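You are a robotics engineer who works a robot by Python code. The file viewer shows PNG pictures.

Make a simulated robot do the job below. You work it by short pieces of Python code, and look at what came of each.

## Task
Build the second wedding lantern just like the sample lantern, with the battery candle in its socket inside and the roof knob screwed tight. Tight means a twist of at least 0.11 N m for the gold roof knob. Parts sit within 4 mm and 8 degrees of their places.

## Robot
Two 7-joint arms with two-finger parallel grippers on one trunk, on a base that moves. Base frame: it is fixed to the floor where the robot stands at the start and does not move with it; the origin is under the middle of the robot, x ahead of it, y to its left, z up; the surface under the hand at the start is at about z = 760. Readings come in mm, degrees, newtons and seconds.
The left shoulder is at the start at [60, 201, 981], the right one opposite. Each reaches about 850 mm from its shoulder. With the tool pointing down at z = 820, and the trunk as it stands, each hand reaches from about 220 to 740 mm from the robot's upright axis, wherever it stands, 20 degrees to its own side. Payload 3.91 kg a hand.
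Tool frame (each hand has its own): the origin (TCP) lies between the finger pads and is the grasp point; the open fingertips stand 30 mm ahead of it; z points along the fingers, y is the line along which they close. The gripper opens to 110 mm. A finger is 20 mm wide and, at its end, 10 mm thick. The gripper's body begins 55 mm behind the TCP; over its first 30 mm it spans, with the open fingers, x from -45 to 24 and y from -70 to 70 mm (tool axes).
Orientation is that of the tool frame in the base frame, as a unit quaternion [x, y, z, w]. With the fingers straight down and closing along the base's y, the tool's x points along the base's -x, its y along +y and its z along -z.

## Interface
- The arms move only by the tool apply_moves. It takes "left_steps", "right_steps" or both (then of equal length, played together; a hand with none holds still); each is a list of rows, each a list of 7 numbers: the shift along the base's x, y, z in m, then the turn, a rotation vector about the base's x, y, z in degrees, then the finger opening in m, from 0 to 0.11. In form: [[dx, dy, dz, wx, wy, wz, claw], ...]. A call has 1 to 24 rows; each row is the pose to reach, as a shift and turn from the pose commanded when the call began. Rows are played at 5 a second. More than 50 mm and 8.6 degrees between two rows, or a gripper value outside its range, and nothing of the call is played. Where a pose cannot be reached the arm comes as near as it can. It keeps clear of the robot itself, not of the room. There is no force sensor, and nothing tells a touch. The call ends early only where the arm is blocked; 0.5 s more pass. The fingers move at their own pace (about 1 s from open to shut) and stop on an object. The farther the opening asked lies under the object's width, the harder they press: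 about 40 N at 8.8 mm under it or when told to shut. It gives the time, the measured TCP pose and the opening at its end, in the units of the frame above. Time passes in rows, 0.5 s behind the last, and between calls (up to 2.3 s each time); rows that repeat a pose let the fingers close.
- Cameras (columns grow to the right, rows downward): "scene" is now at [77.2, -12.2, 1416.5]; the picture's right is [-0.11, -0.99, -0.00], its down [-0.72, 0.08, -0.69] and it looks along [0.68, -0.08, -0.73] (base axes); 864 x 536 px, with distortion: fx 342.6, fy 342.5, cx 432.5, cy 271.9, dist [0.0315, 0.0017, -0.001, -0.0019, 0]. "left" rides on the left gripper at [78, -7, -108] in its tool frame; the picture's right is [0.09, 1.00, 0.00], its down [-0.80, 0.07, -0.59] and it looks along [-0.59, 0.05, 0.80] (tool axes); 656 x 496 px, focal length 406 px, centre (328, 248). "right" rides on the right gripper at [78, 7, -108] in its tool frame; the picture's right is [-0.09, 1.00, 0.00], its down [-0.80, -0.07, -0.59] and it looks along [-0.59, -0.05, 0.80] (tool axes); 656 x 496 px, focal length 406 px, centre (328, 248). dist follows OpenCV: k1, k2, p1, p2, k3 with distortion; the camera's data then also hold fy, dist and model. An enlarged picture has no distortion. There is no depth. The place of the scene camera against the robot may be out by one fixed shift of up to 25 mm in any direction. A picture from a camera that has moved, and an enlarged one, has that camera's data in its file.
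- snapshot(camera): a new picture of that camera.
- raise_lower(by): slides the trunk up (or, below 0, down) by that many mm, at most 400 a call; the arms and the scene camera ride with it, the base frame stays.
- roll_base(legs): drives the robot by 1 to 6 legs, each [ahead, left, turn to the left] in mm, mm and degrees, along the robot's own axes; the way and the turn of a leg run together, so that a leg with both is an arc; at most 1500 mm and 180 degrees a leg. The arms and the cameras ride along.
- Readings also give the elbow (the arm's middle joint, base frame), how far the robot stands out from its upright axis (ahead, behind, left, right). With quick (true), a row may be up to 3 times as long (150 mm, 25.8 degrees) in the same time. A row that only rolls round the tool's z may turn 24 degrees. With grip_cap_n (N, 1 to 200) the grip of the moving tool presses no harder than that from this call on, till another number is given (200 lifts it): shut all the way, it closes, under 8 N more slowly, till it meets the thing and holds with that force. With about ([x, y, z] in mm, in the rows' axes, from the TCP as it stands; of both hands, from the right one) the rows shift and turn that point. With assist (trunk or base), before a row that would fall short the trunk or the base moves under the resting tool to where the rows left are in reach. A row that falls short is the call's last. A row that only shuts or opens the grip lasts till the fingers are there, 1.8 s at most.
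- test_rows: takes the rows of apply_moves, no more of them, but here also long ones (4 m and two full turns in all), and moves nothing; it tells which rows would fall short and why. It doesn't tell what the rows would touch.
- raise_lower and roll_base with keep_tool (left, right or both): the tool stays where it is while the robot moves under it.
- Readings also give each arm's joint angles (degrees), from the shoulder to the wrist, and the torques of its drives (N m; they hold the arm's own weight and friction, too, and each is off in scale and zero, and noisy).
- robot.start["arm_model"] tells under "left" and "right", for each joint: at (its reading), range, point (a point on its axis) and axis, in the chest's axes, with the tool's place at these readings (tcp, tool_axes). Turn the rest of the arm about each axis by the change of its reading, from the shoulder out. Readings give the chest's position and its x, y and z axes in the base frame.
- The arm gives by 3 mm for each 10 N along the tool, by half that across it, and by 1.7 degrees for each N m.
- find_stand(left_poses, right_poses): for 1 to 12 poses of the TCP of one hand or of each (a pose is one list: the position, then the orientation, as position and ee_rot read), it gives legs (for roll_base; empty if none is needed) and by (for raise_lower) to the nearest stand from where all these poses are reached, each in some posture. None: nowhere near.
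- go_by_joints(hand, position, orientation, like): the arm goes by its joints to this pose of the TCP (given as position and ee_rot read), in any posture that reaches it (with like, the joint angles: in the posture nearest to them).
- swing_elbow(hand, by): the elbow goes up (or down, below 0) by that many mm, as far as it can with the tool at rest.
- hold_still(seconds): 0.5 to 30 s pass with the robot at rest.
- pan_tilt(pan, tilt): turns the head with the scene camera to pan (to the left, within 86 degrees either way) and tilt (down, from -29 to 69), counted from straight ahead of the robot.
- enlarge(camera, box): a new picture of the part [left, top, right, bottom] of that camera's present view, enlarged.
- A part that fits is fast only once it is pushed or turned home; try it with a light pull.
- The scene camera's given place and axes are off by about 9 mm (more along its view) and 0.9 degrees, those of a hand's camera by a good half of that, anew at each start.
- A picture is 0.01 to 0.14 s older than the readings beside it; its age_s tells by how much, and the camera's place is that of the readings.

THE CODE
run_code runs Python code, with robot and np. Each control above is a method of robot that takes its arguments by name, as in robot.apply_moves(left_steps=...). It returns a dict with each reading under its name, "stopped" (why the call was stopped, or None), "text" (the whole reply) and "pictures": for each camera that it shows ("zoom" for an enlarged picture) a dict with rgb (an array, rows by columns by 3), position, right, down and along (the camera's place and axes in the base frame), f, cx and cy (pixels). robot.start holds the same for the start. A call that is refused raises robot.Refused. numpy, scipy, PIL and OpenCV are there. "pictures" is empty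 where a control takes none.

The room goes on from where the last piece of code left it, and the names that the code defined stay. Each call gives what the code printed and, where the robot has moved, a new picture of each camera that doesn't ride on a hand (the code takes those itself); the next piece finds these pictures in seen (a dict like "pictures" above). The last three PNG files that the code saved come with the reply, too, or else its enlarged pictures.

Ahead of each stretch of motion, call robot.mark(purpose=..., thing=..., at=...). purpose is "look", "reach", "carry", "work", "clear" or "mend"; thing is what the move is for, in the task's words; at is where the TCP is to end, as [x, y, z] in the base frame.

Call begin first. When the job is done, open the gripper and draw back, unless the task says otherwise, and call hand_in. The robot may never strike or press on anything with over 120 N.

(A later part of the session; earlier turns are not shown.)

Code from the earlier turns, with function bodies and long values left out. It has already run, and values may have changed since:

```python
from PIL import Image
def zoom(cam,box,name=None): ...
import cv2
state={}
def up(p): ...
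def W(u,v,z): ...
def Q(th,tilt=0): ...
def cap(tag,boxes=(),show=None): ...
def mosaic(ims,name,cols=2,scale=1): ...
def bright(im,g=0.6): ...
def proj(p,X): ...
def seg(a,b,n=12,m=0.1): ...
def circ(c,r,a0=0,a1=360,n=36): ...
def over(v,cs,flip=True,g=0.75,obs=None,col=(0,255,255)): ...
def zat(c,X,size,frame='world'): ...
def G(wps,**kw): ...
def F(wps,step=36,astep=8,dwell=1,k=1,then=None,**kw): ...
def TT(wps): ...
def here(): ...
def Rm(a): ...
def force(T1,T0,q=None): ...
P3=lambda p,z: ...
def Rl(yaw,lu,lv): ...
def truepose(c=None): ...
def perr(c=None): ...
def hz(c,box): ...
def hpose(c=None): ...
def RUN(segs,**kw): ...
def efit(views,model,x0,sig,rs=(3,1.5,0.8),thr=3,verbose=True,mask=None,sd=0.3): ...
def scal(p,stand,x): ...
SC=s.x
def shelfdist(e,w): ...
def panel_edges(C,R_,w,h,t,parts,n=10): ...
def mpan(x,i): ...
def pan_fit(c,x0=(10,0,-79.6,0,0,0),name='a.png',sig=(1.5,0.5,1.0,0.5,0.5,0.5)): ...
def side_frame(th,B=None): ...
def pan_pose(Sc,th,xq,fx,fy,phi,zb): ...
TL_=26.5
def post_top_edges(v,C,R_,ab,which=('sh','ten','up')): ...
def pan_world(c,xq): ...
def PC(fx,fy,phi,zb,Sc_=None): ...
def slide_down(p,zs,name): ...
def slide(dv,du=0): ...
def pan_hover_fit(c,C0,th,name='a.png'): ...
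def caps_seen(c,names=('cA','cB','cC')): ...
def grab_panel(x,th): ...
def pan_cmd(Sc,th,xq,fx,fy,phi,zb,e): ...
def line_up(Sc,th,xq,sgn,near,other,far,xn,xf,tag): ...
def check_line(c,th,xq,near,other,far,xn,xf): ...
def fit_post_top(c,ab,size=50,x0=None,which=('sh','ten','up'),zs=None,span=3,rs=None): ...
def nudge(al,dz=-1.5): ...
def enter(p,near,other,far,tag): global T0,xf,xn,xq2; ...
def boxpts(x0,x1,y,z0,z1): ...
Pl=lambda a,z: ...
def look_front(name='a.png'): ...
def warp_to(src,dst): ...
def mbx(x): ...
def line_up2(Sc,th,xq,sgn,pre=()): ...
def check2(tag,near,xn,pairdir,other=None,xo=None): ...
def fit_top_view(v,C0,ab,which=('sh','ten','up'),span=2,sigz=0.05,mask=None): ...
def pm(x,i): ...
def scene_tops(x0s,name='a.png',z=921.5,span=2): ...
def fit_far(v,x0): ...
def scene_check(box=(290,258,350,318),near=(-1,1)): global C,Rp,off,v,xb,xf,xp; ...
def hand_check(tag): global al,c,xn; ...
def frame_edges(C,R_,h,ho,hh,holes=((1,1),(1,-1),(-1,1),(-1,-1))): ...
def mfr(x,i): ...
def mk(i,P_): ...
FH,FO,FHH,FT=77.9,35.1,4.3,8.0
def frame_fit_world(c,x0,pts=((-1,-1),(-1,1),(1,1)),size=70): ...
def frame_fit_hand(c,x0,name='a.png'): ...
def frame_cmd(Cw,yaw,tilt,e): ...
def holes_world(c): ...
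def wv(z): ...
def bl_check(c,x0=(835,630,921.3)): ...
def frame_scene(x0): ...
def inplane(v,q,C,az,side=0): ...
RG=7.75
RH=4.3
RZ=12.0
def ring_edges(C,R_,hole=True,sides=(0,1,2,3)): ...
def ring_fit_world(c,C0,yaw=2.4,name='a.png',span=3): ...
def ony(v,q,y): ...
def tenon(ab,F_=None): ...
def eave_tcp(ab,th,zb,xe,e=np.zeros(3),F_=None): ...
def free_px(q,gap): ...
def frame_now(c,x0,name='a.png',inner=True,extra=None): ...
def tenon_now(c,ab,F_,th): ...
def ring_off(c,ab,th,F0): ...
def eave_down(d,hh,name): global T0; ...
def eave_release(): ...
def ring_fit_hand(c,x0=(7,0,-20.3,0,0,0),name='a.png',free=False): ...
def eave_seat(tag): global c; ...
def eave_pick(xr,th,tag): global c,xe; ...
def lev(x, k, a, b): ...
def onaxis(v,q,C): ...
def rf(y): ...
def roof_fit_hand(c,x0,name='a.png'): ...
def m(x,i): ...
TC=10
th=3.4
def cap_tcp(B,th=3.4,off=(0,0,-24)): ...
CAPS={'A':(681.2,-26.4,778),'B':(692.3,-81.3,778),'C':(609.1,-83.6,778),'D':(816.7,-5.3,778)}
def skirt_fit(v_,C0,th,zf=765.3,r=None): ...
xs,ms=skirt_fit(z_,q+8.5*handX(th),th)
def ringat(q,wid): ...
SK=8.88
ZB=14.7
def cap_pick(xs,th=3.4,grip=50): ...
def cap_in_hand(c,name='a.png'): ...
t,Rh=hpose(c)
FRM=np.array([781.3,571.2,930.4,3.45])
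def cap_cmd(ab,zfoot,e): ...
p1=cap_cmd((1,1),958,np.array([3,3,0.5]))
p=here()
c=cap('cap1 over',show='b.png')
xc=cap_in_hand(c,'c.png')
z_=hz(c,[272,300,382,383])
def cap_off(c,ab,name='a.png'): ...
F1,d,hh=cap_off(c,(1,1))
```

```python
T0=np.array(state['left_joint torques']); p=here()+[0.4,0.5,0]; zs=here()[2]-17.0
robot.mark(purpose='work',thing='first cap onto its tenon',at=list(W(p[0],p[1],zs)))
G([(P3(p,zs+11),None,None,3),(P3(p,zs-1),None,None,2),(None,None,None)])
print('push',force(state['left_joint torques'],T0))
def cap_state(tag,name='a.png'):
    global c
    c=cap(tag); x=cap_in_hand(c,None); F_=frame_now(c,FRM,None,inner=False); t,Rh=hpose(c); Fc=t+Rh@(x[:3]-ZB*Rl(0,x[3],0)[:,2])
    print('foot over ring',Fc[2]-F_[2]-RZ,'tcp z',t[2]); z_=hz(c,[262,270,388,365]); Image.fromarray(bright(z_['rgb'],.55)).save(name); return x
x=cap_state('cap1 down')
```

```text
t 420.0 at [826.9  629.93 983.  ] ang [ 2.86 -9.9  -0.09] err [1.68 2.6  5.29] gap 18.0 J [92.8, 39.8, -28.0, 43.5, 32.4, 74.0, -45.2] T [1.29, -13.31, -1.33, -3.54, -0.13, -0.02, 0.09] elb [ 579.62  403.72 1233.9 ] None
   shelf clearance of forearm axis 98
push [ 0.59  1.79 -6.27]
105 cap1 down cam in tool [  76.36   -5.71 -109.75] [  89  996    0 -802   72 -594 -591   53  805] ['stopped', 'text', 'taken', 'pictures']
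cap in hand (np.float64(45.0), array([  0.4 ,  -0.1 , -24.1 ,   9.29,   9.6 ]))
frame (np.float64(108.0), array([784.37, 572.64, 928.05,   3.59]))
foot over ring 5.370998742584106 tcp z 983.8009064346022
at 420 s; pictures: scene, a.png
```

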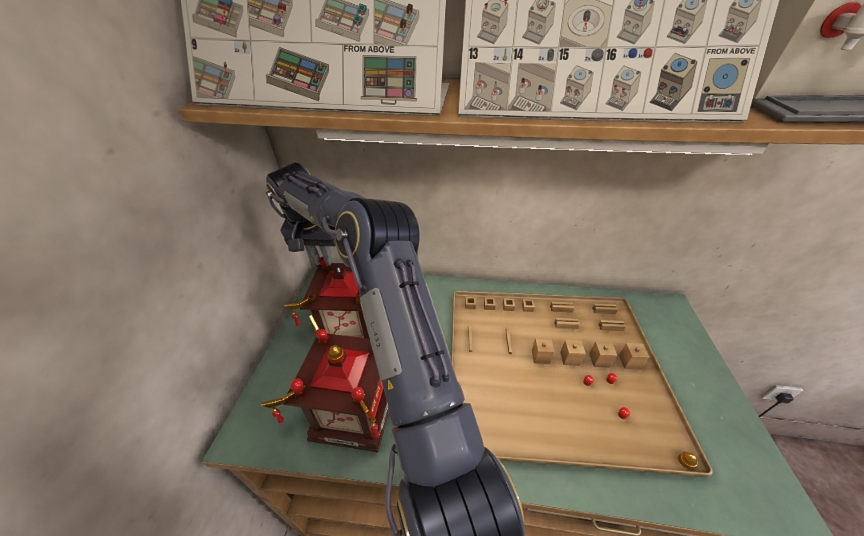

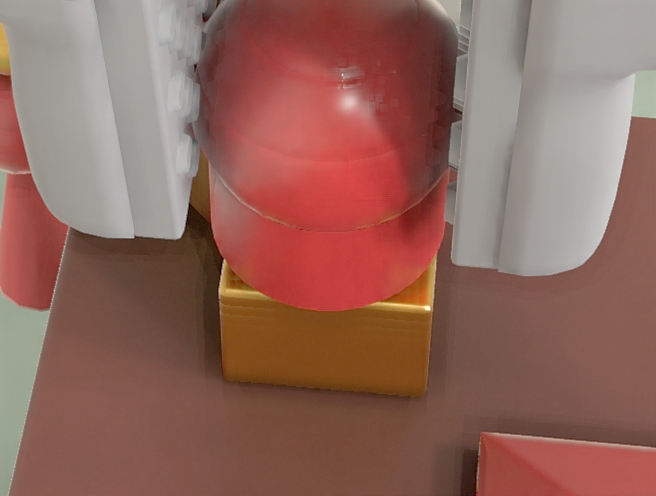

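```python
z0=here()[2]
G([(P3(p,z0-5),None,None,2.5),(None,None,None)]); print('push',force(state['left_joint torques'],T0))
x=cap_state('cap1 push1','b.png')
```

```text
t 420.7 at [828.25 630.58 983.3 ] ang [  2.83 -10.34   0.1 ] err [ 3.03  3.25 10.59] gap 18.0 J [92.7, 39.5, -27.9, 44.3, 32.4, 73.2, -45.5] T [-0.1, -9.53, -0.68, -0.98, -0.47, 0.16, 0.03] elb [ 579.75  402.59 1231.6 ] None
   shelf clearance of forearm axis 98
push [ -0.27  -0.32 -12.45]
106 cap1 push1 cam in tool [  79.12   -8.69 -107.87] [  89  996    2 -801   72 -594 -591   51  805] ['stopped', 'text', 'taken', 'pictures']
cap in hand (np.float64(44.0), array([  0.31,  -0.1 , -24.01,   9.21,   9.58]))
frame (np.float64(103.0), array([782.  , 570.83, 931.1 ,   3.53]))
foot over ring 1.565663965836393 tcp z 982.9326369640016
at 421 s; pictures: scene, b.png
```

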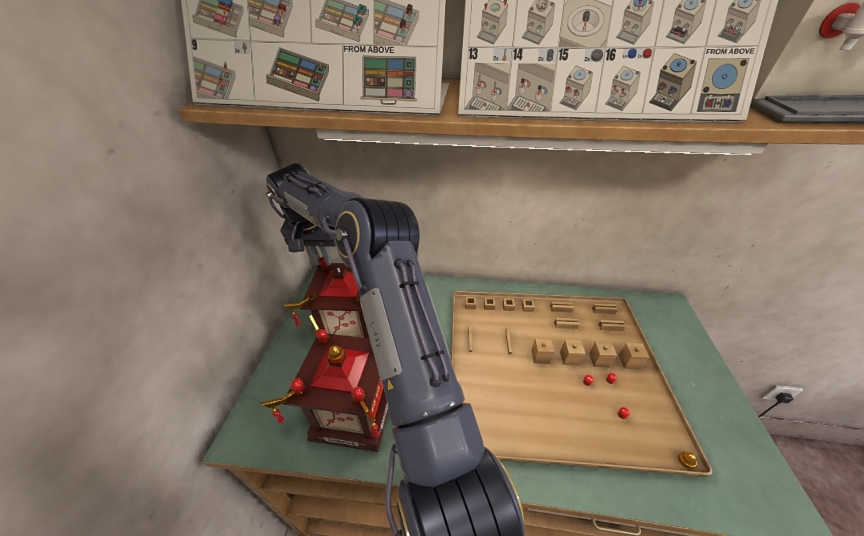

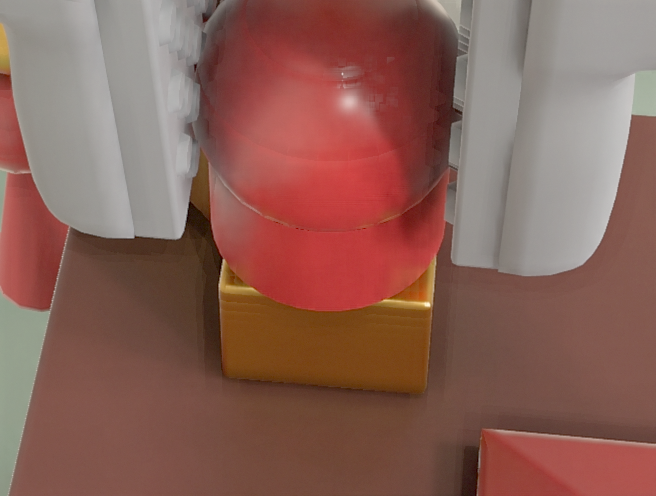

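```python
a1=scal(zoom('scene',[298,248,346,278]),1,SC); a2=scal(zoom('scene',[298,320,346,350]),1,SC)
def crop(v,X,w=110):
    q=proj(v,X)[0].astype(int); s=int(w*1000/ np.linalg.norm(np.array(X)-v['position'])*0.9); im=bright(v['rgb'],.5)[max(q[1]-s,0):q[1]+s,max(q[0]-s,0):q[0]+s]; return cv2.resize(im,(700,700),interpolation=cv2.INTER_CUBIC)
mosaic([crop(a1,(835,631,946)),crop(a2,(613,556,950))],'a.png')
```

```text
at 421 s; pictures: a.png
```

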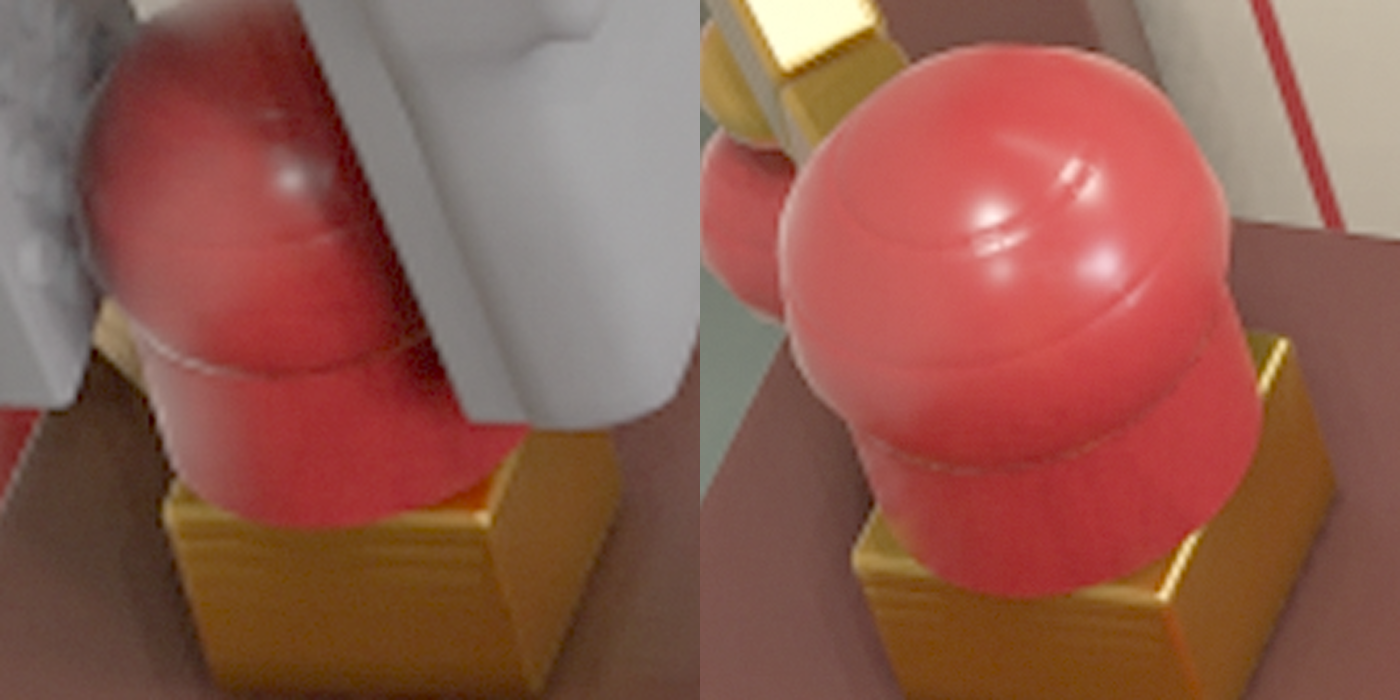

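```python
G([(P3(p,985.2),None,None,4.2),(None,None,None)]); print('push',force(state['left_joint torques'],T0))
x=cap_state('cap1 pull','b.png')
a1=scal(zoom('scene',[298,248,346,278]),1,SC); mosaic([crop(a1,(835,631,946))],'a.png',cols=1)
```

```text
t 422.0 at [827.7  630.36 985.9 ] ang [ 2.98 -9.79 -0.12] err [2.48 3.03 0.7 ] gap 18.0 J [92.8, 39.4, -27.9, 43.4, 32.1, 74.5, -45.0] T [1.53, -18.92, -1.96, -5.69, 0.17, -0.11, 0.05] elb [ 579.86  404.47 1233.5 ] None
   shelf clearance of forearm axis 95
push [-0.74  0.68  2.91]
107 cap1 pull cam in tool [  76.56   -6.84 -107.87] [  88  996   -1 -800   71 -595 -593   53  803] ['stopped', 'text', 'taken', 'pictures']
cap in hand (np.float64(44.0), array([  0.3 ,  -0.08, -24.02,   9.19,   9.59]))
frame (np.float64(103.0), array([782.44, 572.16, 932.41,   3.1 ]))
foot over ring 3.086450417766173 tcp z 985.8126884243983
at 422 s; pictures: scene, b.png, a.png
```

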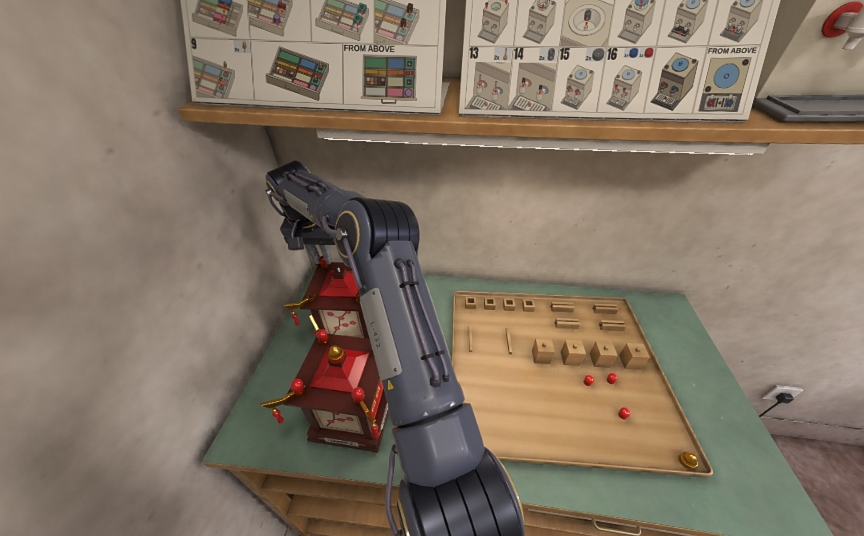

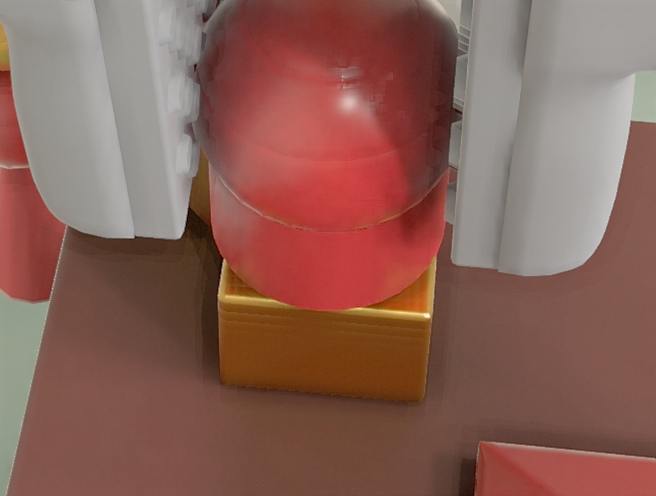

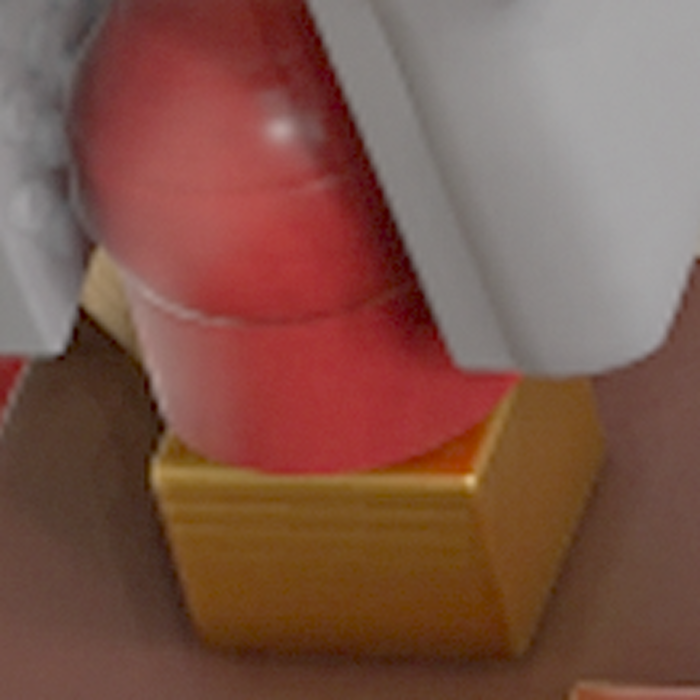

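```python
G([(P3(p,976),None,None,3.1),(None,None,None)]); print('push',force(state['left_joint torques'],T0))
robot.mark(purpose='clear',thing='first cap',at=list(W(p[0],p[1],1003)))
RUN([([(P3(p,981),None,None),(None,None,31),(None,None,None)],8,8,0,0),([(P3(p,1003),None,None,11)],11,8,0,0)])
c=cap('cap1 done',show='c.png')
def go_cap(nm,via,tag):
    global c,xs
    pe=cap_tcp(CAPS[nm])-[3,2.5,0]
    robot.mark(purpose='reach',thing=tag,at=list(W(*pe)))
    F(via+[(P3(pe,868),Q(th,TC),34),(P3(pe,836),None,34,14)],step=36)
    c=cap(tag+' hover',show='b.png'); print(perr()[0])
    z_=up(zat(c,CAPS[nm],45)); best=None
    for dv in(-3,0,3):
        x,m_=skirt_fit(z_,np.array(CAPS[nm])+[0,dv,0],th,r=SK); sc=efit.q[0]*efit.q[1]
        if best is None or sc>best[0]: best=(sc,x,m_)
    xs=best[1]; print('cap at',xs); mosaic([over(z_,best[2],False,.7)],'a.png',cols=1)
go_cap('A',[((818,560,1001),None,None),((812,440,995),None,None),((690,50,900),None,34)],'second cap')
```

```text
t 422.9 at [827.38 630.34 982.7 ] ang [ 3.07 -9.87  0.12] err [2.16 3.01 6.7 ] gap 18.0 J [92.7, 39.7, -27.9, 43.6, 32.1, 73.8, -45.0] T [-0.01, -13.65, -1.12, -2.99, -0.07, -0.06, 0.03] elb [ 579.32  402.31 1235.3 ] None
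   shelf clearance of forearm axis 97
push [-0.02 -0.51 -5.8 ]
5 rows
t 424.8 at [ 827.88  628.28 1003.2 ] ang [ 3.08 -9.75  0.1 ] err [2.66 0.95 0.2 ] gap 31.1 J [92.8, 38.4, -28.1, 41.9, 31.6, 76.6, -44.1] T [1.47, -16.78, -1.66, -5.38, 0.22, 0.03, 0.11] elb [ 577.06  404.21 1240.3 ] None
   shelf clearance of forearm axis 82
108 cap1 done cam in tool [  76.22   -7.22 -108.39] [  84  996    0 -801   68 -594 -592   50  804] ['stopped', 'text', 'taken', 'pictures']
t 431.3 at [674.95 -26.33 837.9 ] ang [ 3.16 -9.7   0.43] err [0.91 2.82 1.9 ] gap 33.3 J [0.2, 44.6, -31.4, 94.8, -8.4, 30.9, 53.7] T [-7.39, -12.16, -0.42, -3.34, -0.09, 0.01, 0.09] elb [ 492.76   90.68 1287.7 ] None
   shelf clearance of forearm axis 240
109 second cap hover cam in tool [  76.79   -7.24 -108.44] [  88  996    3 -801   72 -595 -593   50  804] ['stopped', 'text', 'taken', 'pictures']
[1.27 2.62 2.06]
(np.float64(30.0), array([679.64, -25.8 ,   8.88]))
(np.float64(30.0), array([679.64, -25.8 ,   8.88]))
(np.float64(30.0), array([679.64, -25.8 ,   8.88]))
cap at [679.64 -25.8    8.88]
at 431 s; pictures: scene, c.png, b.png, a.png
```

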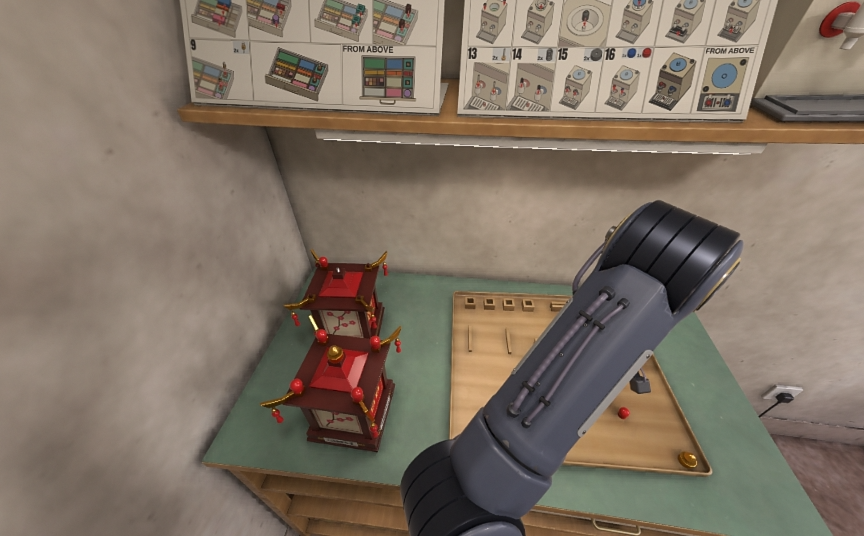

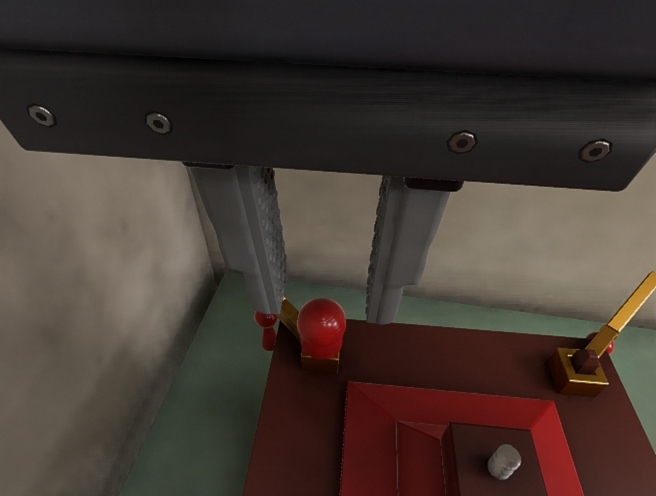

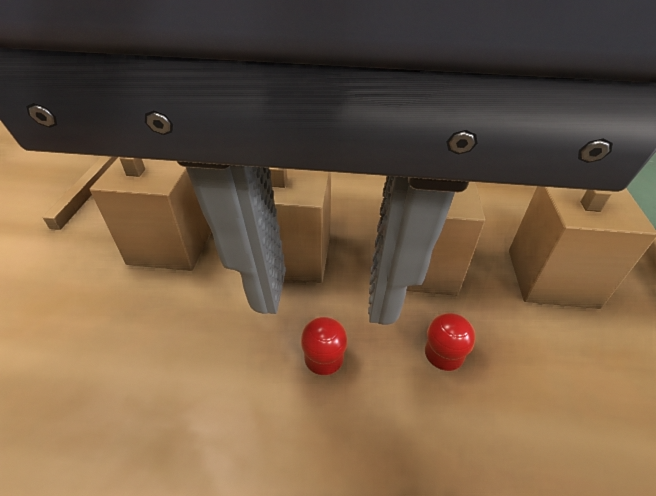

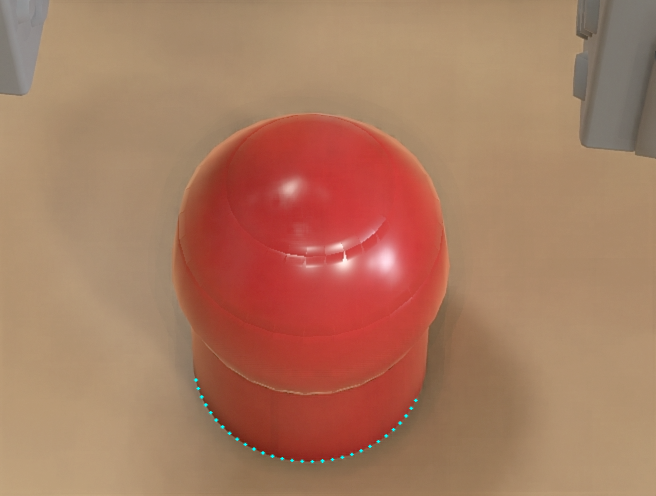

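```python
def cap_off(c,ab,name='a.png'):
    F_=frame_now(c,FRM,None,inner=False); F_[2]=0.5*F_[2]+0.5*930.4
    v_=wv(hz(c,[272,300,382,383])); R_=Rm(F_[3]); T_=tenon(ab,F_); zt=F_[2]-FT+25.7
    def m(x,i):
        C=np.array([x[0],x[1],F_[2]+RZ]); R2=Rm(x[2]); P_=lambda a,b,z=0:C+R2@[a,b,z]
        return [seg(P_(-RG,-RG),P_(-RG,RG),7),seg(P_(-RG,-RG,-RZ),P_(-RG,RG,-RZ),7),seg(P_(-RH-.1,-RH),P_(-RH-.1,RH),6)]+[seg(P_(-RG,b),P_(1,b),9) for b in(-RG,RG)]+[seg(P_(-RG,b),P_(-RG,b,-RZ),7) for b in(-RG,RG)]
    best=None
    for du in(-2,0,2):
        for dv in(-2,-1,0,1,2):
            x=efit([v_],m,[T_[0]+du,T_[1]+dv,F_[3]],[3,3,3],rs=(1.2,0.7,0.4),thr=1.2,verbose=False); sc=efit.q[0]*efit.q[1]
            if best is None or sc>best[0]: best=(sc,x)
    xr_=best[1]
    def m2(x,i):
        P_=lambda a,b,z:np.array([x[0],x[1],0])+R_@[a,b,z]
        return [seg(P_(-3.5,b,F_[2]+RZ+.5),P_(-3.5,b,zt),6,.05) for b in(-3.5,3.5)]+[seg(P_(-3.5,-3.5,zt),P_(-3.5,3.5,zt),8,.15)]
    xt=efit([v_],m2,xr_[:2],[0.6,0.6],rs=(0.9,0.4),thr=0.6,verbose=False)
    mosaic([over(v_,m(xr_,0)+m2(xt,0),False,.55)],name,cols=1)
    t,Rh=hpose(c); Fc=t+Rh@(xc[:3]-ZB*Rl(0,xc[3],0)[:,2])
    print('ring',xr_,best[0],'tenon',xt,'nominal',T_[:2],'cap foot',Fc,'foot - tenon',Fc[:2]-xt,'over ring',Fc[2]-F_[2]-RZ)
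    return F_,Fc[:2]-xt,Fc[2]-F_[2]-RZ
def cap_carry(ab,tag,way1,way2):
    global c,xc,F1,d,hh
    cap_pick(xs); c=cap(tag+' gripped'); xc=cap_in_hand(c,None)
    if not(17<c['gap']<19.5 and abs(xc[0])<3.5): print('CHECK'); return
    p1=cap_cmd(ab,958,np.array([2.7,2.6,1.0])); p=here()
    robot.mark(purpose='carry',thing=tag+' to its tenon',at=list(W(p1[0],p1[1],982)))
    RUN([([(P3(p,816),None,None)],7,8,0,0),([(p+[0,12,75],None,None)]+[(w,None,None) for w in way1],34,8,1,0),([(w,None,None) for w in way2]+[(P3(p1,996),None,None)],20,6,1,0),([(p1,None,None)],5,5,0,0)])
    c=cap(tag+' over',show='b.png'); print(perr()[0]); xc=cap_in_hand(c,None); F1,d,hh=cap_off(c,ab)
FRM=np.array([781.8,571.2,930.4,3.45])
cap_carry((-1,1),'second cap',[(742,330,975),(742,450,996)],[(738,560,997)])
```

```text
t 433.4 at [676.41 -27.04 803.9 ] ang [ 3.17 -9.6   0.3 ] err [2.12 1.63 1.79] gap 18.4 J [2.8, 49.0, -30.1, 93.9, -7.5, 27.0, 53.4] T [-7.35, -11.72, -0.14, -3.22, 0.05, -0.03, 0.14] elb [ 505.17   78.52 1268.3 ] None
   shelf clearance of forearm axis 247
110 second cap gripped cam in tool [  76.82   -4.63 -107.35] [  89  996    1 -801   72 -594 -592   53  804] ['stopped', 'text', 'taken', 'pictures']
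cap in hand (np.float64(36.0), array([ -1.45,  -0.14, -24.11,   9.22,   9.65]))
34 rows
t 441.6 at [721.74 622.77 996.8 ] ang [ 3.07 -9.4   0.15] err [4.15 2.04 1.1 ] gap 18.4 J [85.5, 25.2, -40.2, 72.9, 36.4, 65.9, -60.6] T [0.78, -14.03, -2.6, -4.41, 0.26, -0.1, 0.07] elb [ 543.02  363.56 1300.  ] None
   shelf clearance of forearm axis 132
111 second cap over cam in tool [  77.58   -6.8  -107.63] [  89  996    1 -798   72 -598 -596   52  801] ['stopped', 'text', 'taken', 'pictures']
[4.26 2.14 0.88]
cap in hand (np.float64(38.0), array([ -1.56,  -0.12, -24.05,   9.16,   9.7 ]))
frame (np.float64(139.0), array([781.92, 571.5 , 930.26,   3.53]))
ring [723.77 621.81   3.08] 46.0 tenon [723.61 622.24] nominal [723.1  623.58] cap foot [724.35 622.96 957.91] foot - tenon [0.74 0.72] over ring 15.576744155120423
at 442 s; pictures: scene, b.png, a.png
```

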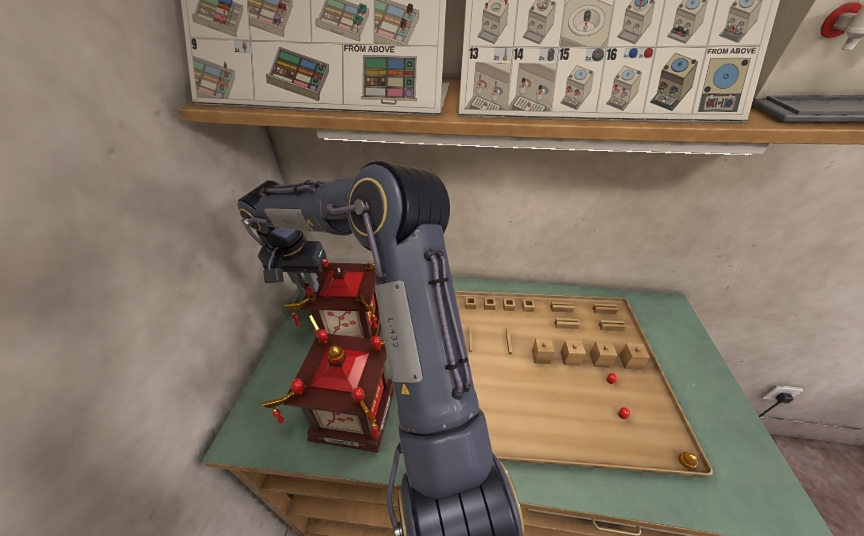

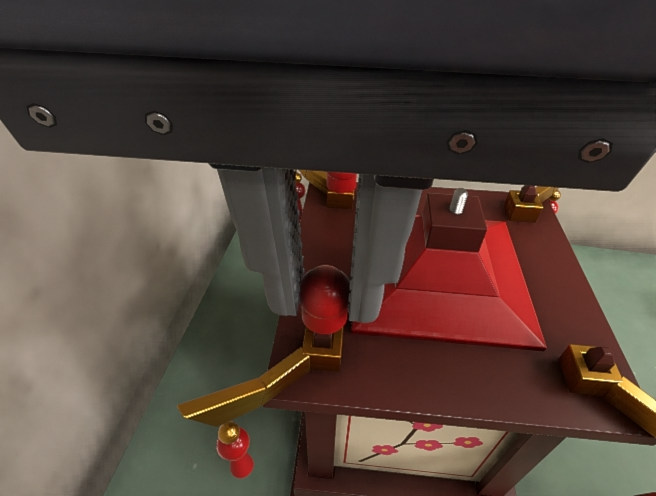

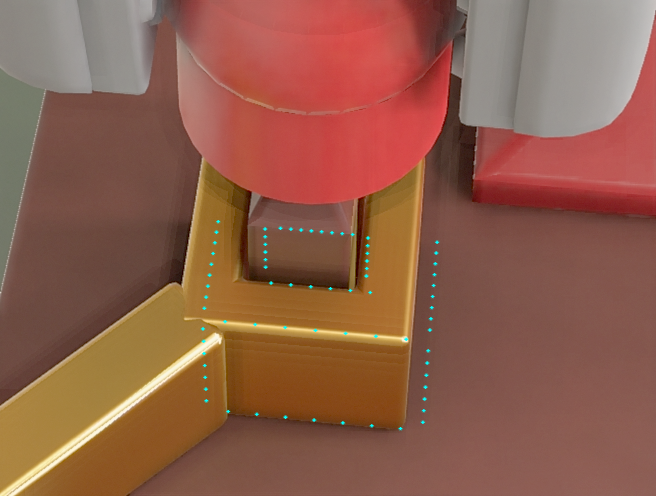

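```python
def cap_press(d,hh,tag):
    global T0,p,zs
    T0=np.array(state['left_joint torques']); p=here()-P3(list(d)+[0],0); zs=here()[2]-hh+1.0
    robot.mark(purpose='work',thing=tag+' pressed onto its tenon and tried with a light pull',at=list(W(p[0],p[1],zs)))
    G([(P3(p,zs+10.5),None,None,3),(P3(p,zs-1),None,None,2.3),(P3(p,zs-9),None,None,2.7),(None,None,None)])
    f=force(state['left_joint torques'],T0); c1=cap(tag+' pressed'); i1=bright(hz(c1,[232,262,422,405])['rgb'],.55); z1=truepose(c1)[0][2]; print('push',f,'tcp z',z1)
    if z1>985.5 or f[2]>-8: mosaic([i1],'a.png',cols=1); print('CHECK'); return
    G([(P3(p,zs+4),None,None,4.4),(None,None,None)])
    c2=cap(tag+' pulled'); i2=bright(hz(c2,[232,262,422,405])['rgb'],.55); print('pull',force(state['left_joint torques'],T0),'tcp z',truepose(c2)[0][2])
    mosaic([i1,i2],'a.png')
cap_press([1.0,-0.5],hh,'second cap')
```

```text
t 444.2 at [719.31 623.19 983.5 ] ang [ 3.18 -9.96  0.24] err [ 2.72  1.96 11.38] gap 18.4 J [86.2, 26.2, -39.5, 74.0, 37.6, 63.8, -62.0] T [0.14, -5.87, -0.86, -0.65, -0.7, -0.01, 0.11] elb [ 544.84  365.47 1296.2 ] None
   shelf clearance of forearm axis 144
112 second cap pressed cam in tool [  77.48   -6.66 -108.06] [  89  996    1 -800   72 -595 -593   52  804] ['stopped', 'text', 'taken', 'pictures']
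push [  1.02   1.64 -16.36] tcp z 983.4157229430684
t 445.3 at [719.97 623.68 984.3 ] ang [ 3.2  -9.55 -0.07] err [ 3.39  2.45 -0.82] gap 18.4 J [86.1, 26.0, -39.6, 73.8, 37.2, 64.5, -61.6] T [2.29, -14.93, -3.21, -5.53, 0.13, -0.18, 0.11] elb [ 542.17  364.62 1298.9 ] None
   shelf clearance of forearm axis 144
113 second cap pulled cam in tool [  75.72   -7.6  -109.06] [  89  996    0 -801   71 -594 -592   53  804] ['stopped', 'text', 'taken', 'pictures']
pull [0.02 2.46 1.78] tcp z 984.8283869168133
at 445 s; pictures: scene, a.png
```

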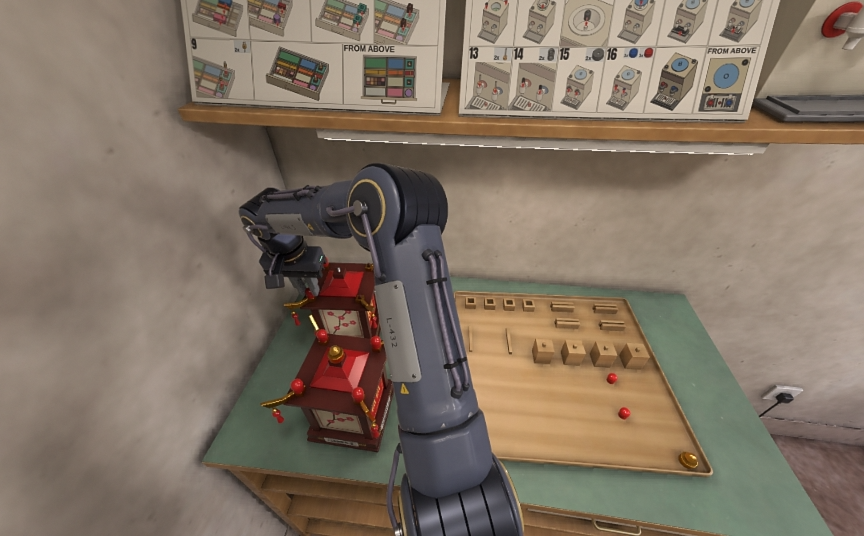

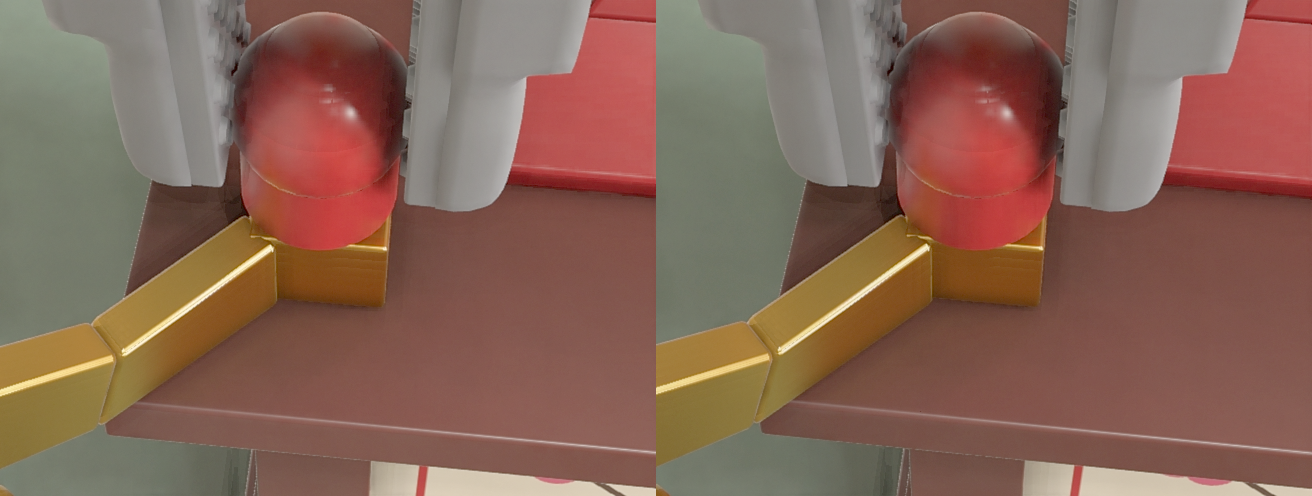

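```python
def cap_finish(tag):
    robot.mark(purpose='work',thing=tag+' pressed down again',at=list(W(p[0],p[1],zs)))
    G([(P3(p,zs-4.5),None,None,3),(None,None,None)]); print('push',force(state['left_joint torques'],T0))
    robot.mark(purpose='clear',thing=tag,at=list(W(p[0],p[1],1004)))
    RUN([([(P3(p,zs),None,None),(None,None,31),(None,None,None)],8,8,0,0),([(P3(p,1004),None,None,11)],11,8,0,0)])
    cap(tag+' done',show='c.png')
cap_finish('second cap')
go_cap('B',[((730,560,1004),None,None),((738,430,998),None,None),((700,0,900),None,34)],'third cap')
```

```text
t 446.2 at [719.49 624.35 983.4 ] ang [ 3.2  -9.89 -0.01] err [2.9  3.11 6.78] gap 18.4 J [86.2, 26.2, -39.4, 74.0, 37.4, 64.0, -61.8] T [0.98, -9.94, -1.62, -2.28, -0.33, -0.12, 0.05] elb [ 545.25  366.6  1299.1 ] None
   shelf clearance of forearm axis 144
push [-0.13  0.99 -8.31]
6 rows
t 448.0 at [ 718.25  624.49 1005.4 ] ang [ 3.19 -9.75  0.09] err [1.66 3.26 1.4 ] gap 31.2 J [86.0, 24.4, -40.1, 72.4, 35.9, 66.9, -60.5] T [1.47, -13.36, -2.55, -4.9, 0.25, 0.06, 0.07] elb [ 538.17  361.94 1303.8 ] None
   shelf clearance of forearm axis 128
114 second cap done cam in tool [  76.31   -7.58 -109.93] [  90  996    1 -801   73 -595 -592   53  804] ['stopped', 'text', 'taken', 'pictures']
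t 454.8 at [688.04 -80.87 836.6 ] ang [ 3.18 -9.51  0.16] err [2.9  3.18 0.6 ] gap 32.8 J [1.2, 50.2, -27.7, 82.8, -8.8, 38.1, 56.8] T [-8.14, -13.33, -0.22, -4.1, -0.07, 0.05, 0.13] elb [ 500.73   72.11 1265.5 ] None
   shelf clearance of forearm axis 239
115 third cap hover cam in tool [  77.81   -7.39 -108.06] [  87  996   -1 -801   70 -595 -592   53  804] ['stopped', 'text', 'taken', 'pictures']
[2.78 2.98 0.48]
(np.float64(30.0), array([690.51, -81.31,   8.88]))
(np.float64(30.0), array([690.51, -81.3 ,   8.88]))
(np.float64(30.0), array([690.5 , -81.3 ,   8.88]))
cap at [690.51 -81.3    8.88]
at 455 s; pictures: scene, c.png, b.png, a.png
```

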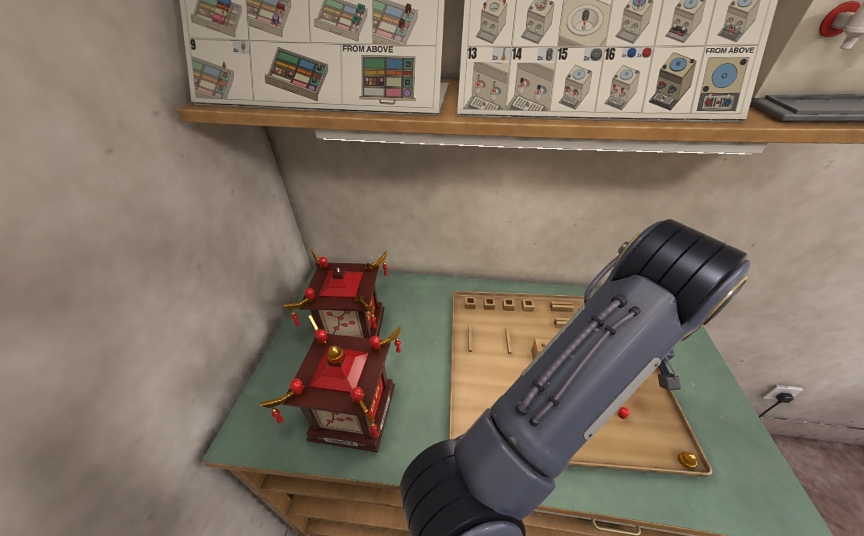

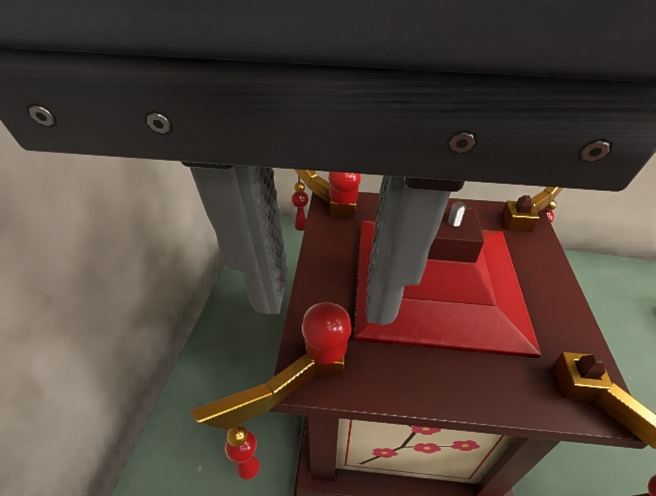

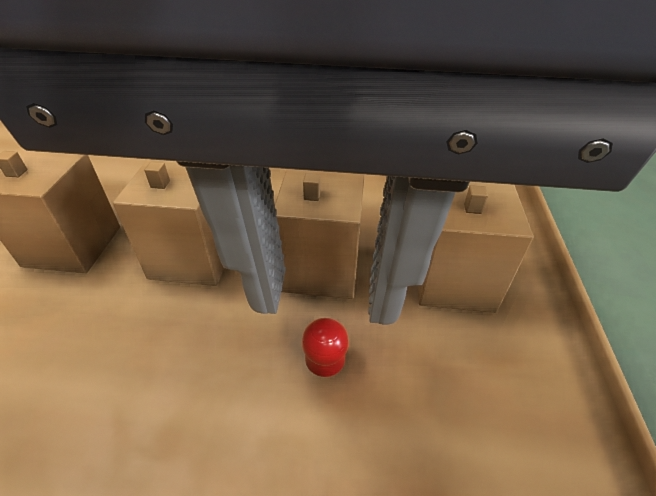

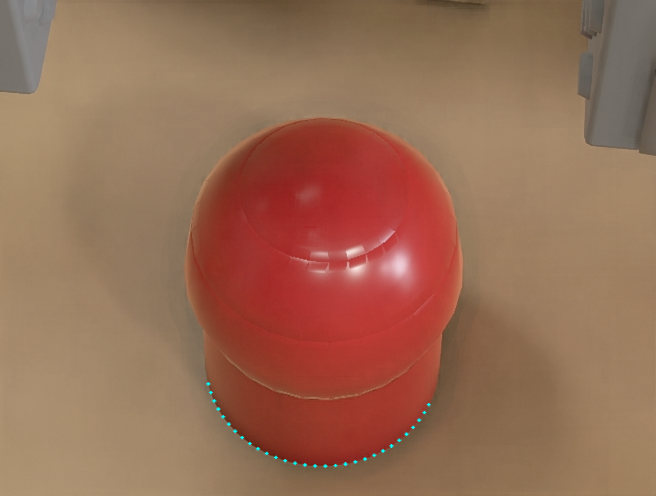

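```python
cap_carry((1,-1),'third cap',[(800,330,965),(824,440,990)],[(829,480,996)])
```

```text
t 456.9 at [686.92 -82.93 802.8 ] ang [ 3.19 -9.64  0.07] err [ 3.27  1.59 -0.1 ] gap 18.1 J [2.6, 54.2, -27.3, 82.3, -8.3, 34.3, 57.2] T [-8.24, -13.81, -0.35, -3.58, -0.08, -0.04, 0.09] elb [ 502.62   59.3  1243.7 ] None
   shelf clearance of forearm axis 251
116 third cap gripped cam in tool [  77.76   -5.57 -109.17] [  88  996    0 -801   71 -594 -592   52  804] ['stopped', 'text', 'taken', 'pictures']
cap in hand (np.float64(46.0), array([  0.3 ,  -0.11, -23.96,   9.35,   9.62]))
31 rows
t 464.4 at [835.21 519.74 996.3 ] ang [ 3.19 -9.53  0.05] err [2.89 2.32 1.06] gap 18.2 J [76.8, 27.7, -26.8, 62.5, 21.5, 64.6, -34.5] T [-1.09, -15.5, -1.65, -5.11, 0.03, -0.07, 0.13] elb [ 560.66  342.61 1290.5 ] None
   shelf clearance of forearm axis 71
117 third cap over cam in tool [  77.18   -8.32 -107.57] [  88  996    2 -799   72 -597 -595   51  802] ['stopped', 'text', 'taken', 'pictures']
[3.23 1.62 0.83]
cap in hand (np.float64(45.0), array([  0.22,  -0.06, -23.97,   9.23,   9.62]))
frame (np.float64(113.0), array([782.24, 570.09, 930.69,   3.55]))
ring [840.75 519.71   3.18] 46.0 tenon [841.11 519.23] nominal [840.01 519.17] cap foot [839.85 519.21 957.76] foot - tenon [-1.26 -0.02] over ring 15.217886647096066
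at 464 s; pictures: scene, b.png, a.png
```

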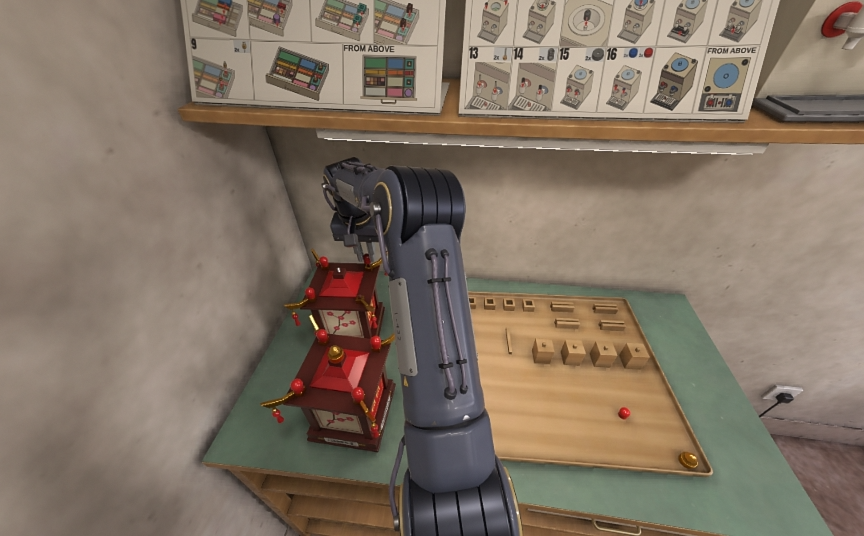

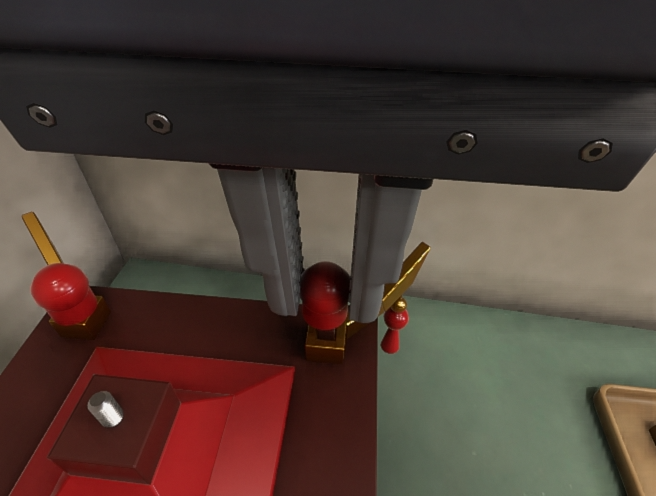

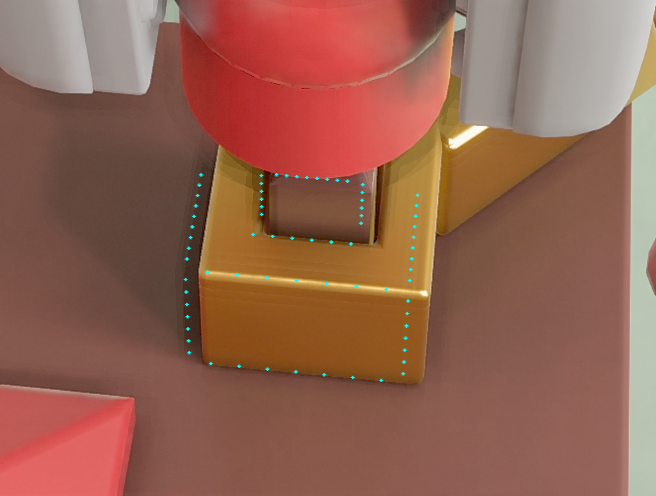

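```python
cap_press([-0.6,0.5],hh-0.3,'third cap')
```

```text
t 466.7 at [837.03 518.42 982.4 ] ang [  3.31 -10.11   0.02] err [ 4.11  1.5  10.08] gap 18.2 J [77.0, 28.7, -26.4, 63.6, 22.2, 62.0, -35.0] T [-1.33, -8.0, -0.7, -0.77, -0.4, 0.22, 0.13] elb [ 561.59  341.91 1288.2 ] None
   shelf clearance of forearm axis 82
118 third cap pressed cam in tool [  78.26   -6.26 -108.33] [  87  996    0 -801   70 -595 -593   52  804] ['stopped', 'text', 'taken', 'pictures']
push [ -0.01  -0.2  -13.52] tcp z 982.3803725981574
t 467.7 at [836.64 518.05 984.8 ] ang [ 3.2  -9.66 -0.05] err [ 3.72  1.13 -0.52] gap 18.2 J [76.9, 28.4, -26.5, 63.4, 21.8, 63.0, -34.7] T [-0.99, -15.92, -1.66, -5.94, 0.18, 0.0, 0.11] elb [ 559.03  345.08 1290.6 ] None
   shelf clearance of forearm axis 80
119 third cap pulled cam in tool [  77.96   -6.78 -108.92] [  89  996   -1 -801   71 -594 -592   54  804] ['stopped', 'text', 'taken', 'pictures']
pull [1.06 0.47 0.8 ] tcp z 985.0804764535914
at 468 s; pictures: scene, a.png
```

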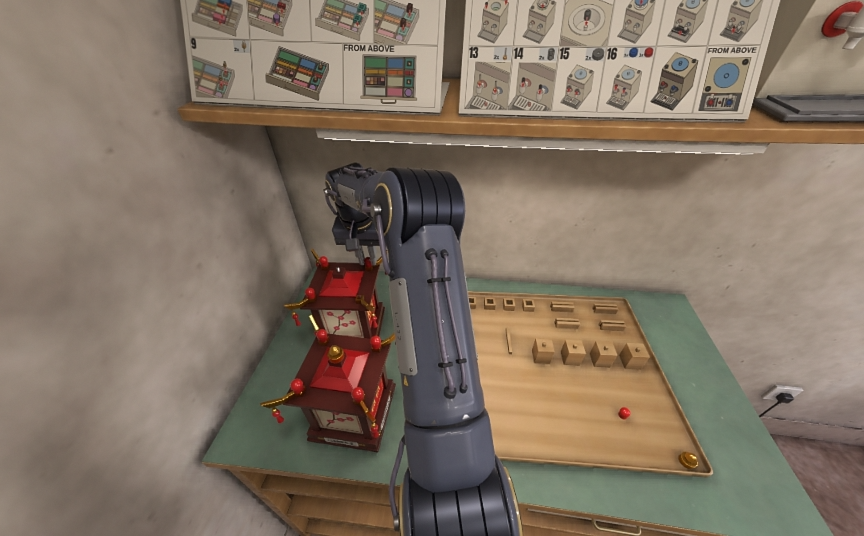

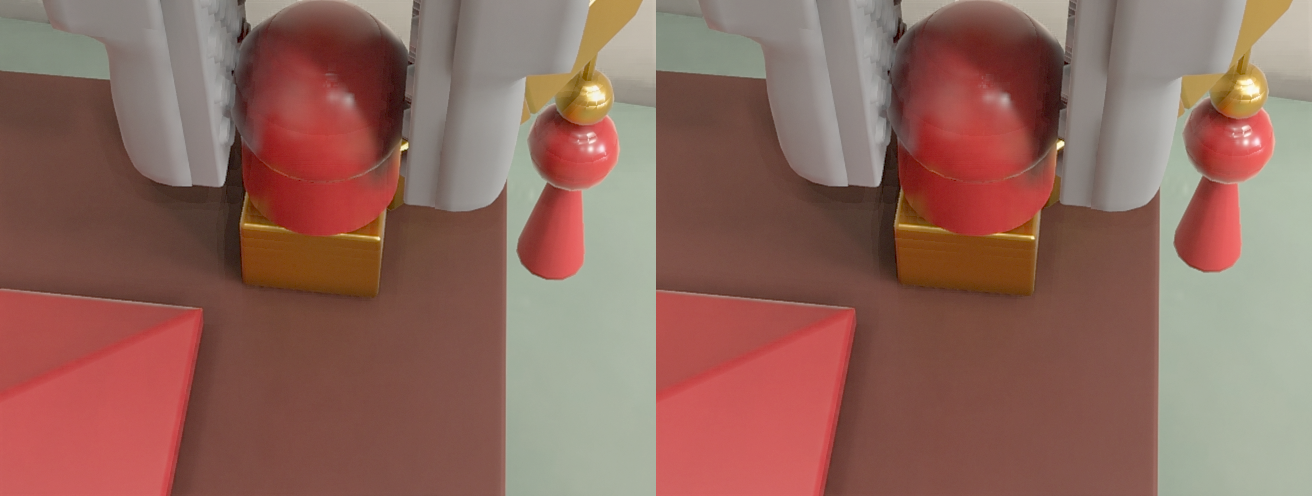

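```python
cap_finish('third cap')
via=[((818,475,1002),None,None),((790,400,990),None,None),((630,-10,900),None,34)]
pe=cap_tcp(CAPS['C']); TT(via+[(P3(pe,868),None,None),(P3(pe,800),None,None)])
go_cap('C',via,'fourth cap')
c_k=c; zk1=up(zat(c,(524,-175,780),70)); Image.fromarray(bright(zk1['rgb'],.7)).save('c.png')
```

```text
t 468.5 at [835.83 519.02 983.  ] ang [ 3.3  -9.87  0.1 ] err [2.9  2.09 6.18] gap 18.2 J [76.9, 28.4, -26.4, 63.8, 21.9, 62.3, -34.9] T [-1.25, -12.31, -0.97, -3.12, -0.04, 0.05, 0.07] elb [ 562.67  346.22 1287.4 ] None
   shelf clearance of forearm axis 81
push [-0.13 -0.49 -5.8 ]
6 rows
t 470.3 at [ 834.62  519.61 1005.1 ] ang [ 3.3  -9.76  0.08] err [1.7  2.69 1.1 ] gap 30.6 J [76.8, 27.0, -26.8, 61.8, 21.2, 65.7, -34.1] T [-0.57, -14.69, -1.39, -5.38, 0.11, 0.01, 0.17] elb [ 556.35  342.61 1298.5 ] None
   shelf clearance of forearm axis 64
120 third cap done cam in tool [  75.35   -6.34 -109.66] [  88  996   -1 -801   70 -594 -592   53  804] ['stopped', 'text', 'taken', 'pictures']
every row is in reach
t 477.4 at [604.4  -83.41 836.7 ] ang [ 3.42 -9.82  0.31] err [2.46 2.94 0.7 ] gap 32.8 J [-3.4, 46.0, -20.1, 95.5, -25.4, 34.1, 78.7] T [-7.76, -11.8, 0.43, -3.13, -0.13, -0.04, 0.16] elb [ 478.56   79.08 1290.1 ] None
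   shelf clearance of forearm axis 276
121 fourth cap hover cam in tool [  77.04   -6.66 -108.58] [  87  996    1 -801   70 -594 -592   51  804] ['stopped', 'text', 'taken', 'pictures']
[2.65 3.07 0.88]
(np.float64(30.0), array([606.73, -83.28,   8.88]))
(np.float64(30.0), array([606.73, -83.27,   8.88]))
(np.float64(30.0), array([606.73, -83.27,   8.88]))
cap at [606.73 -83.27   8.88]
at 477 s; pictures: scene, b.png, a.png, c.png
```

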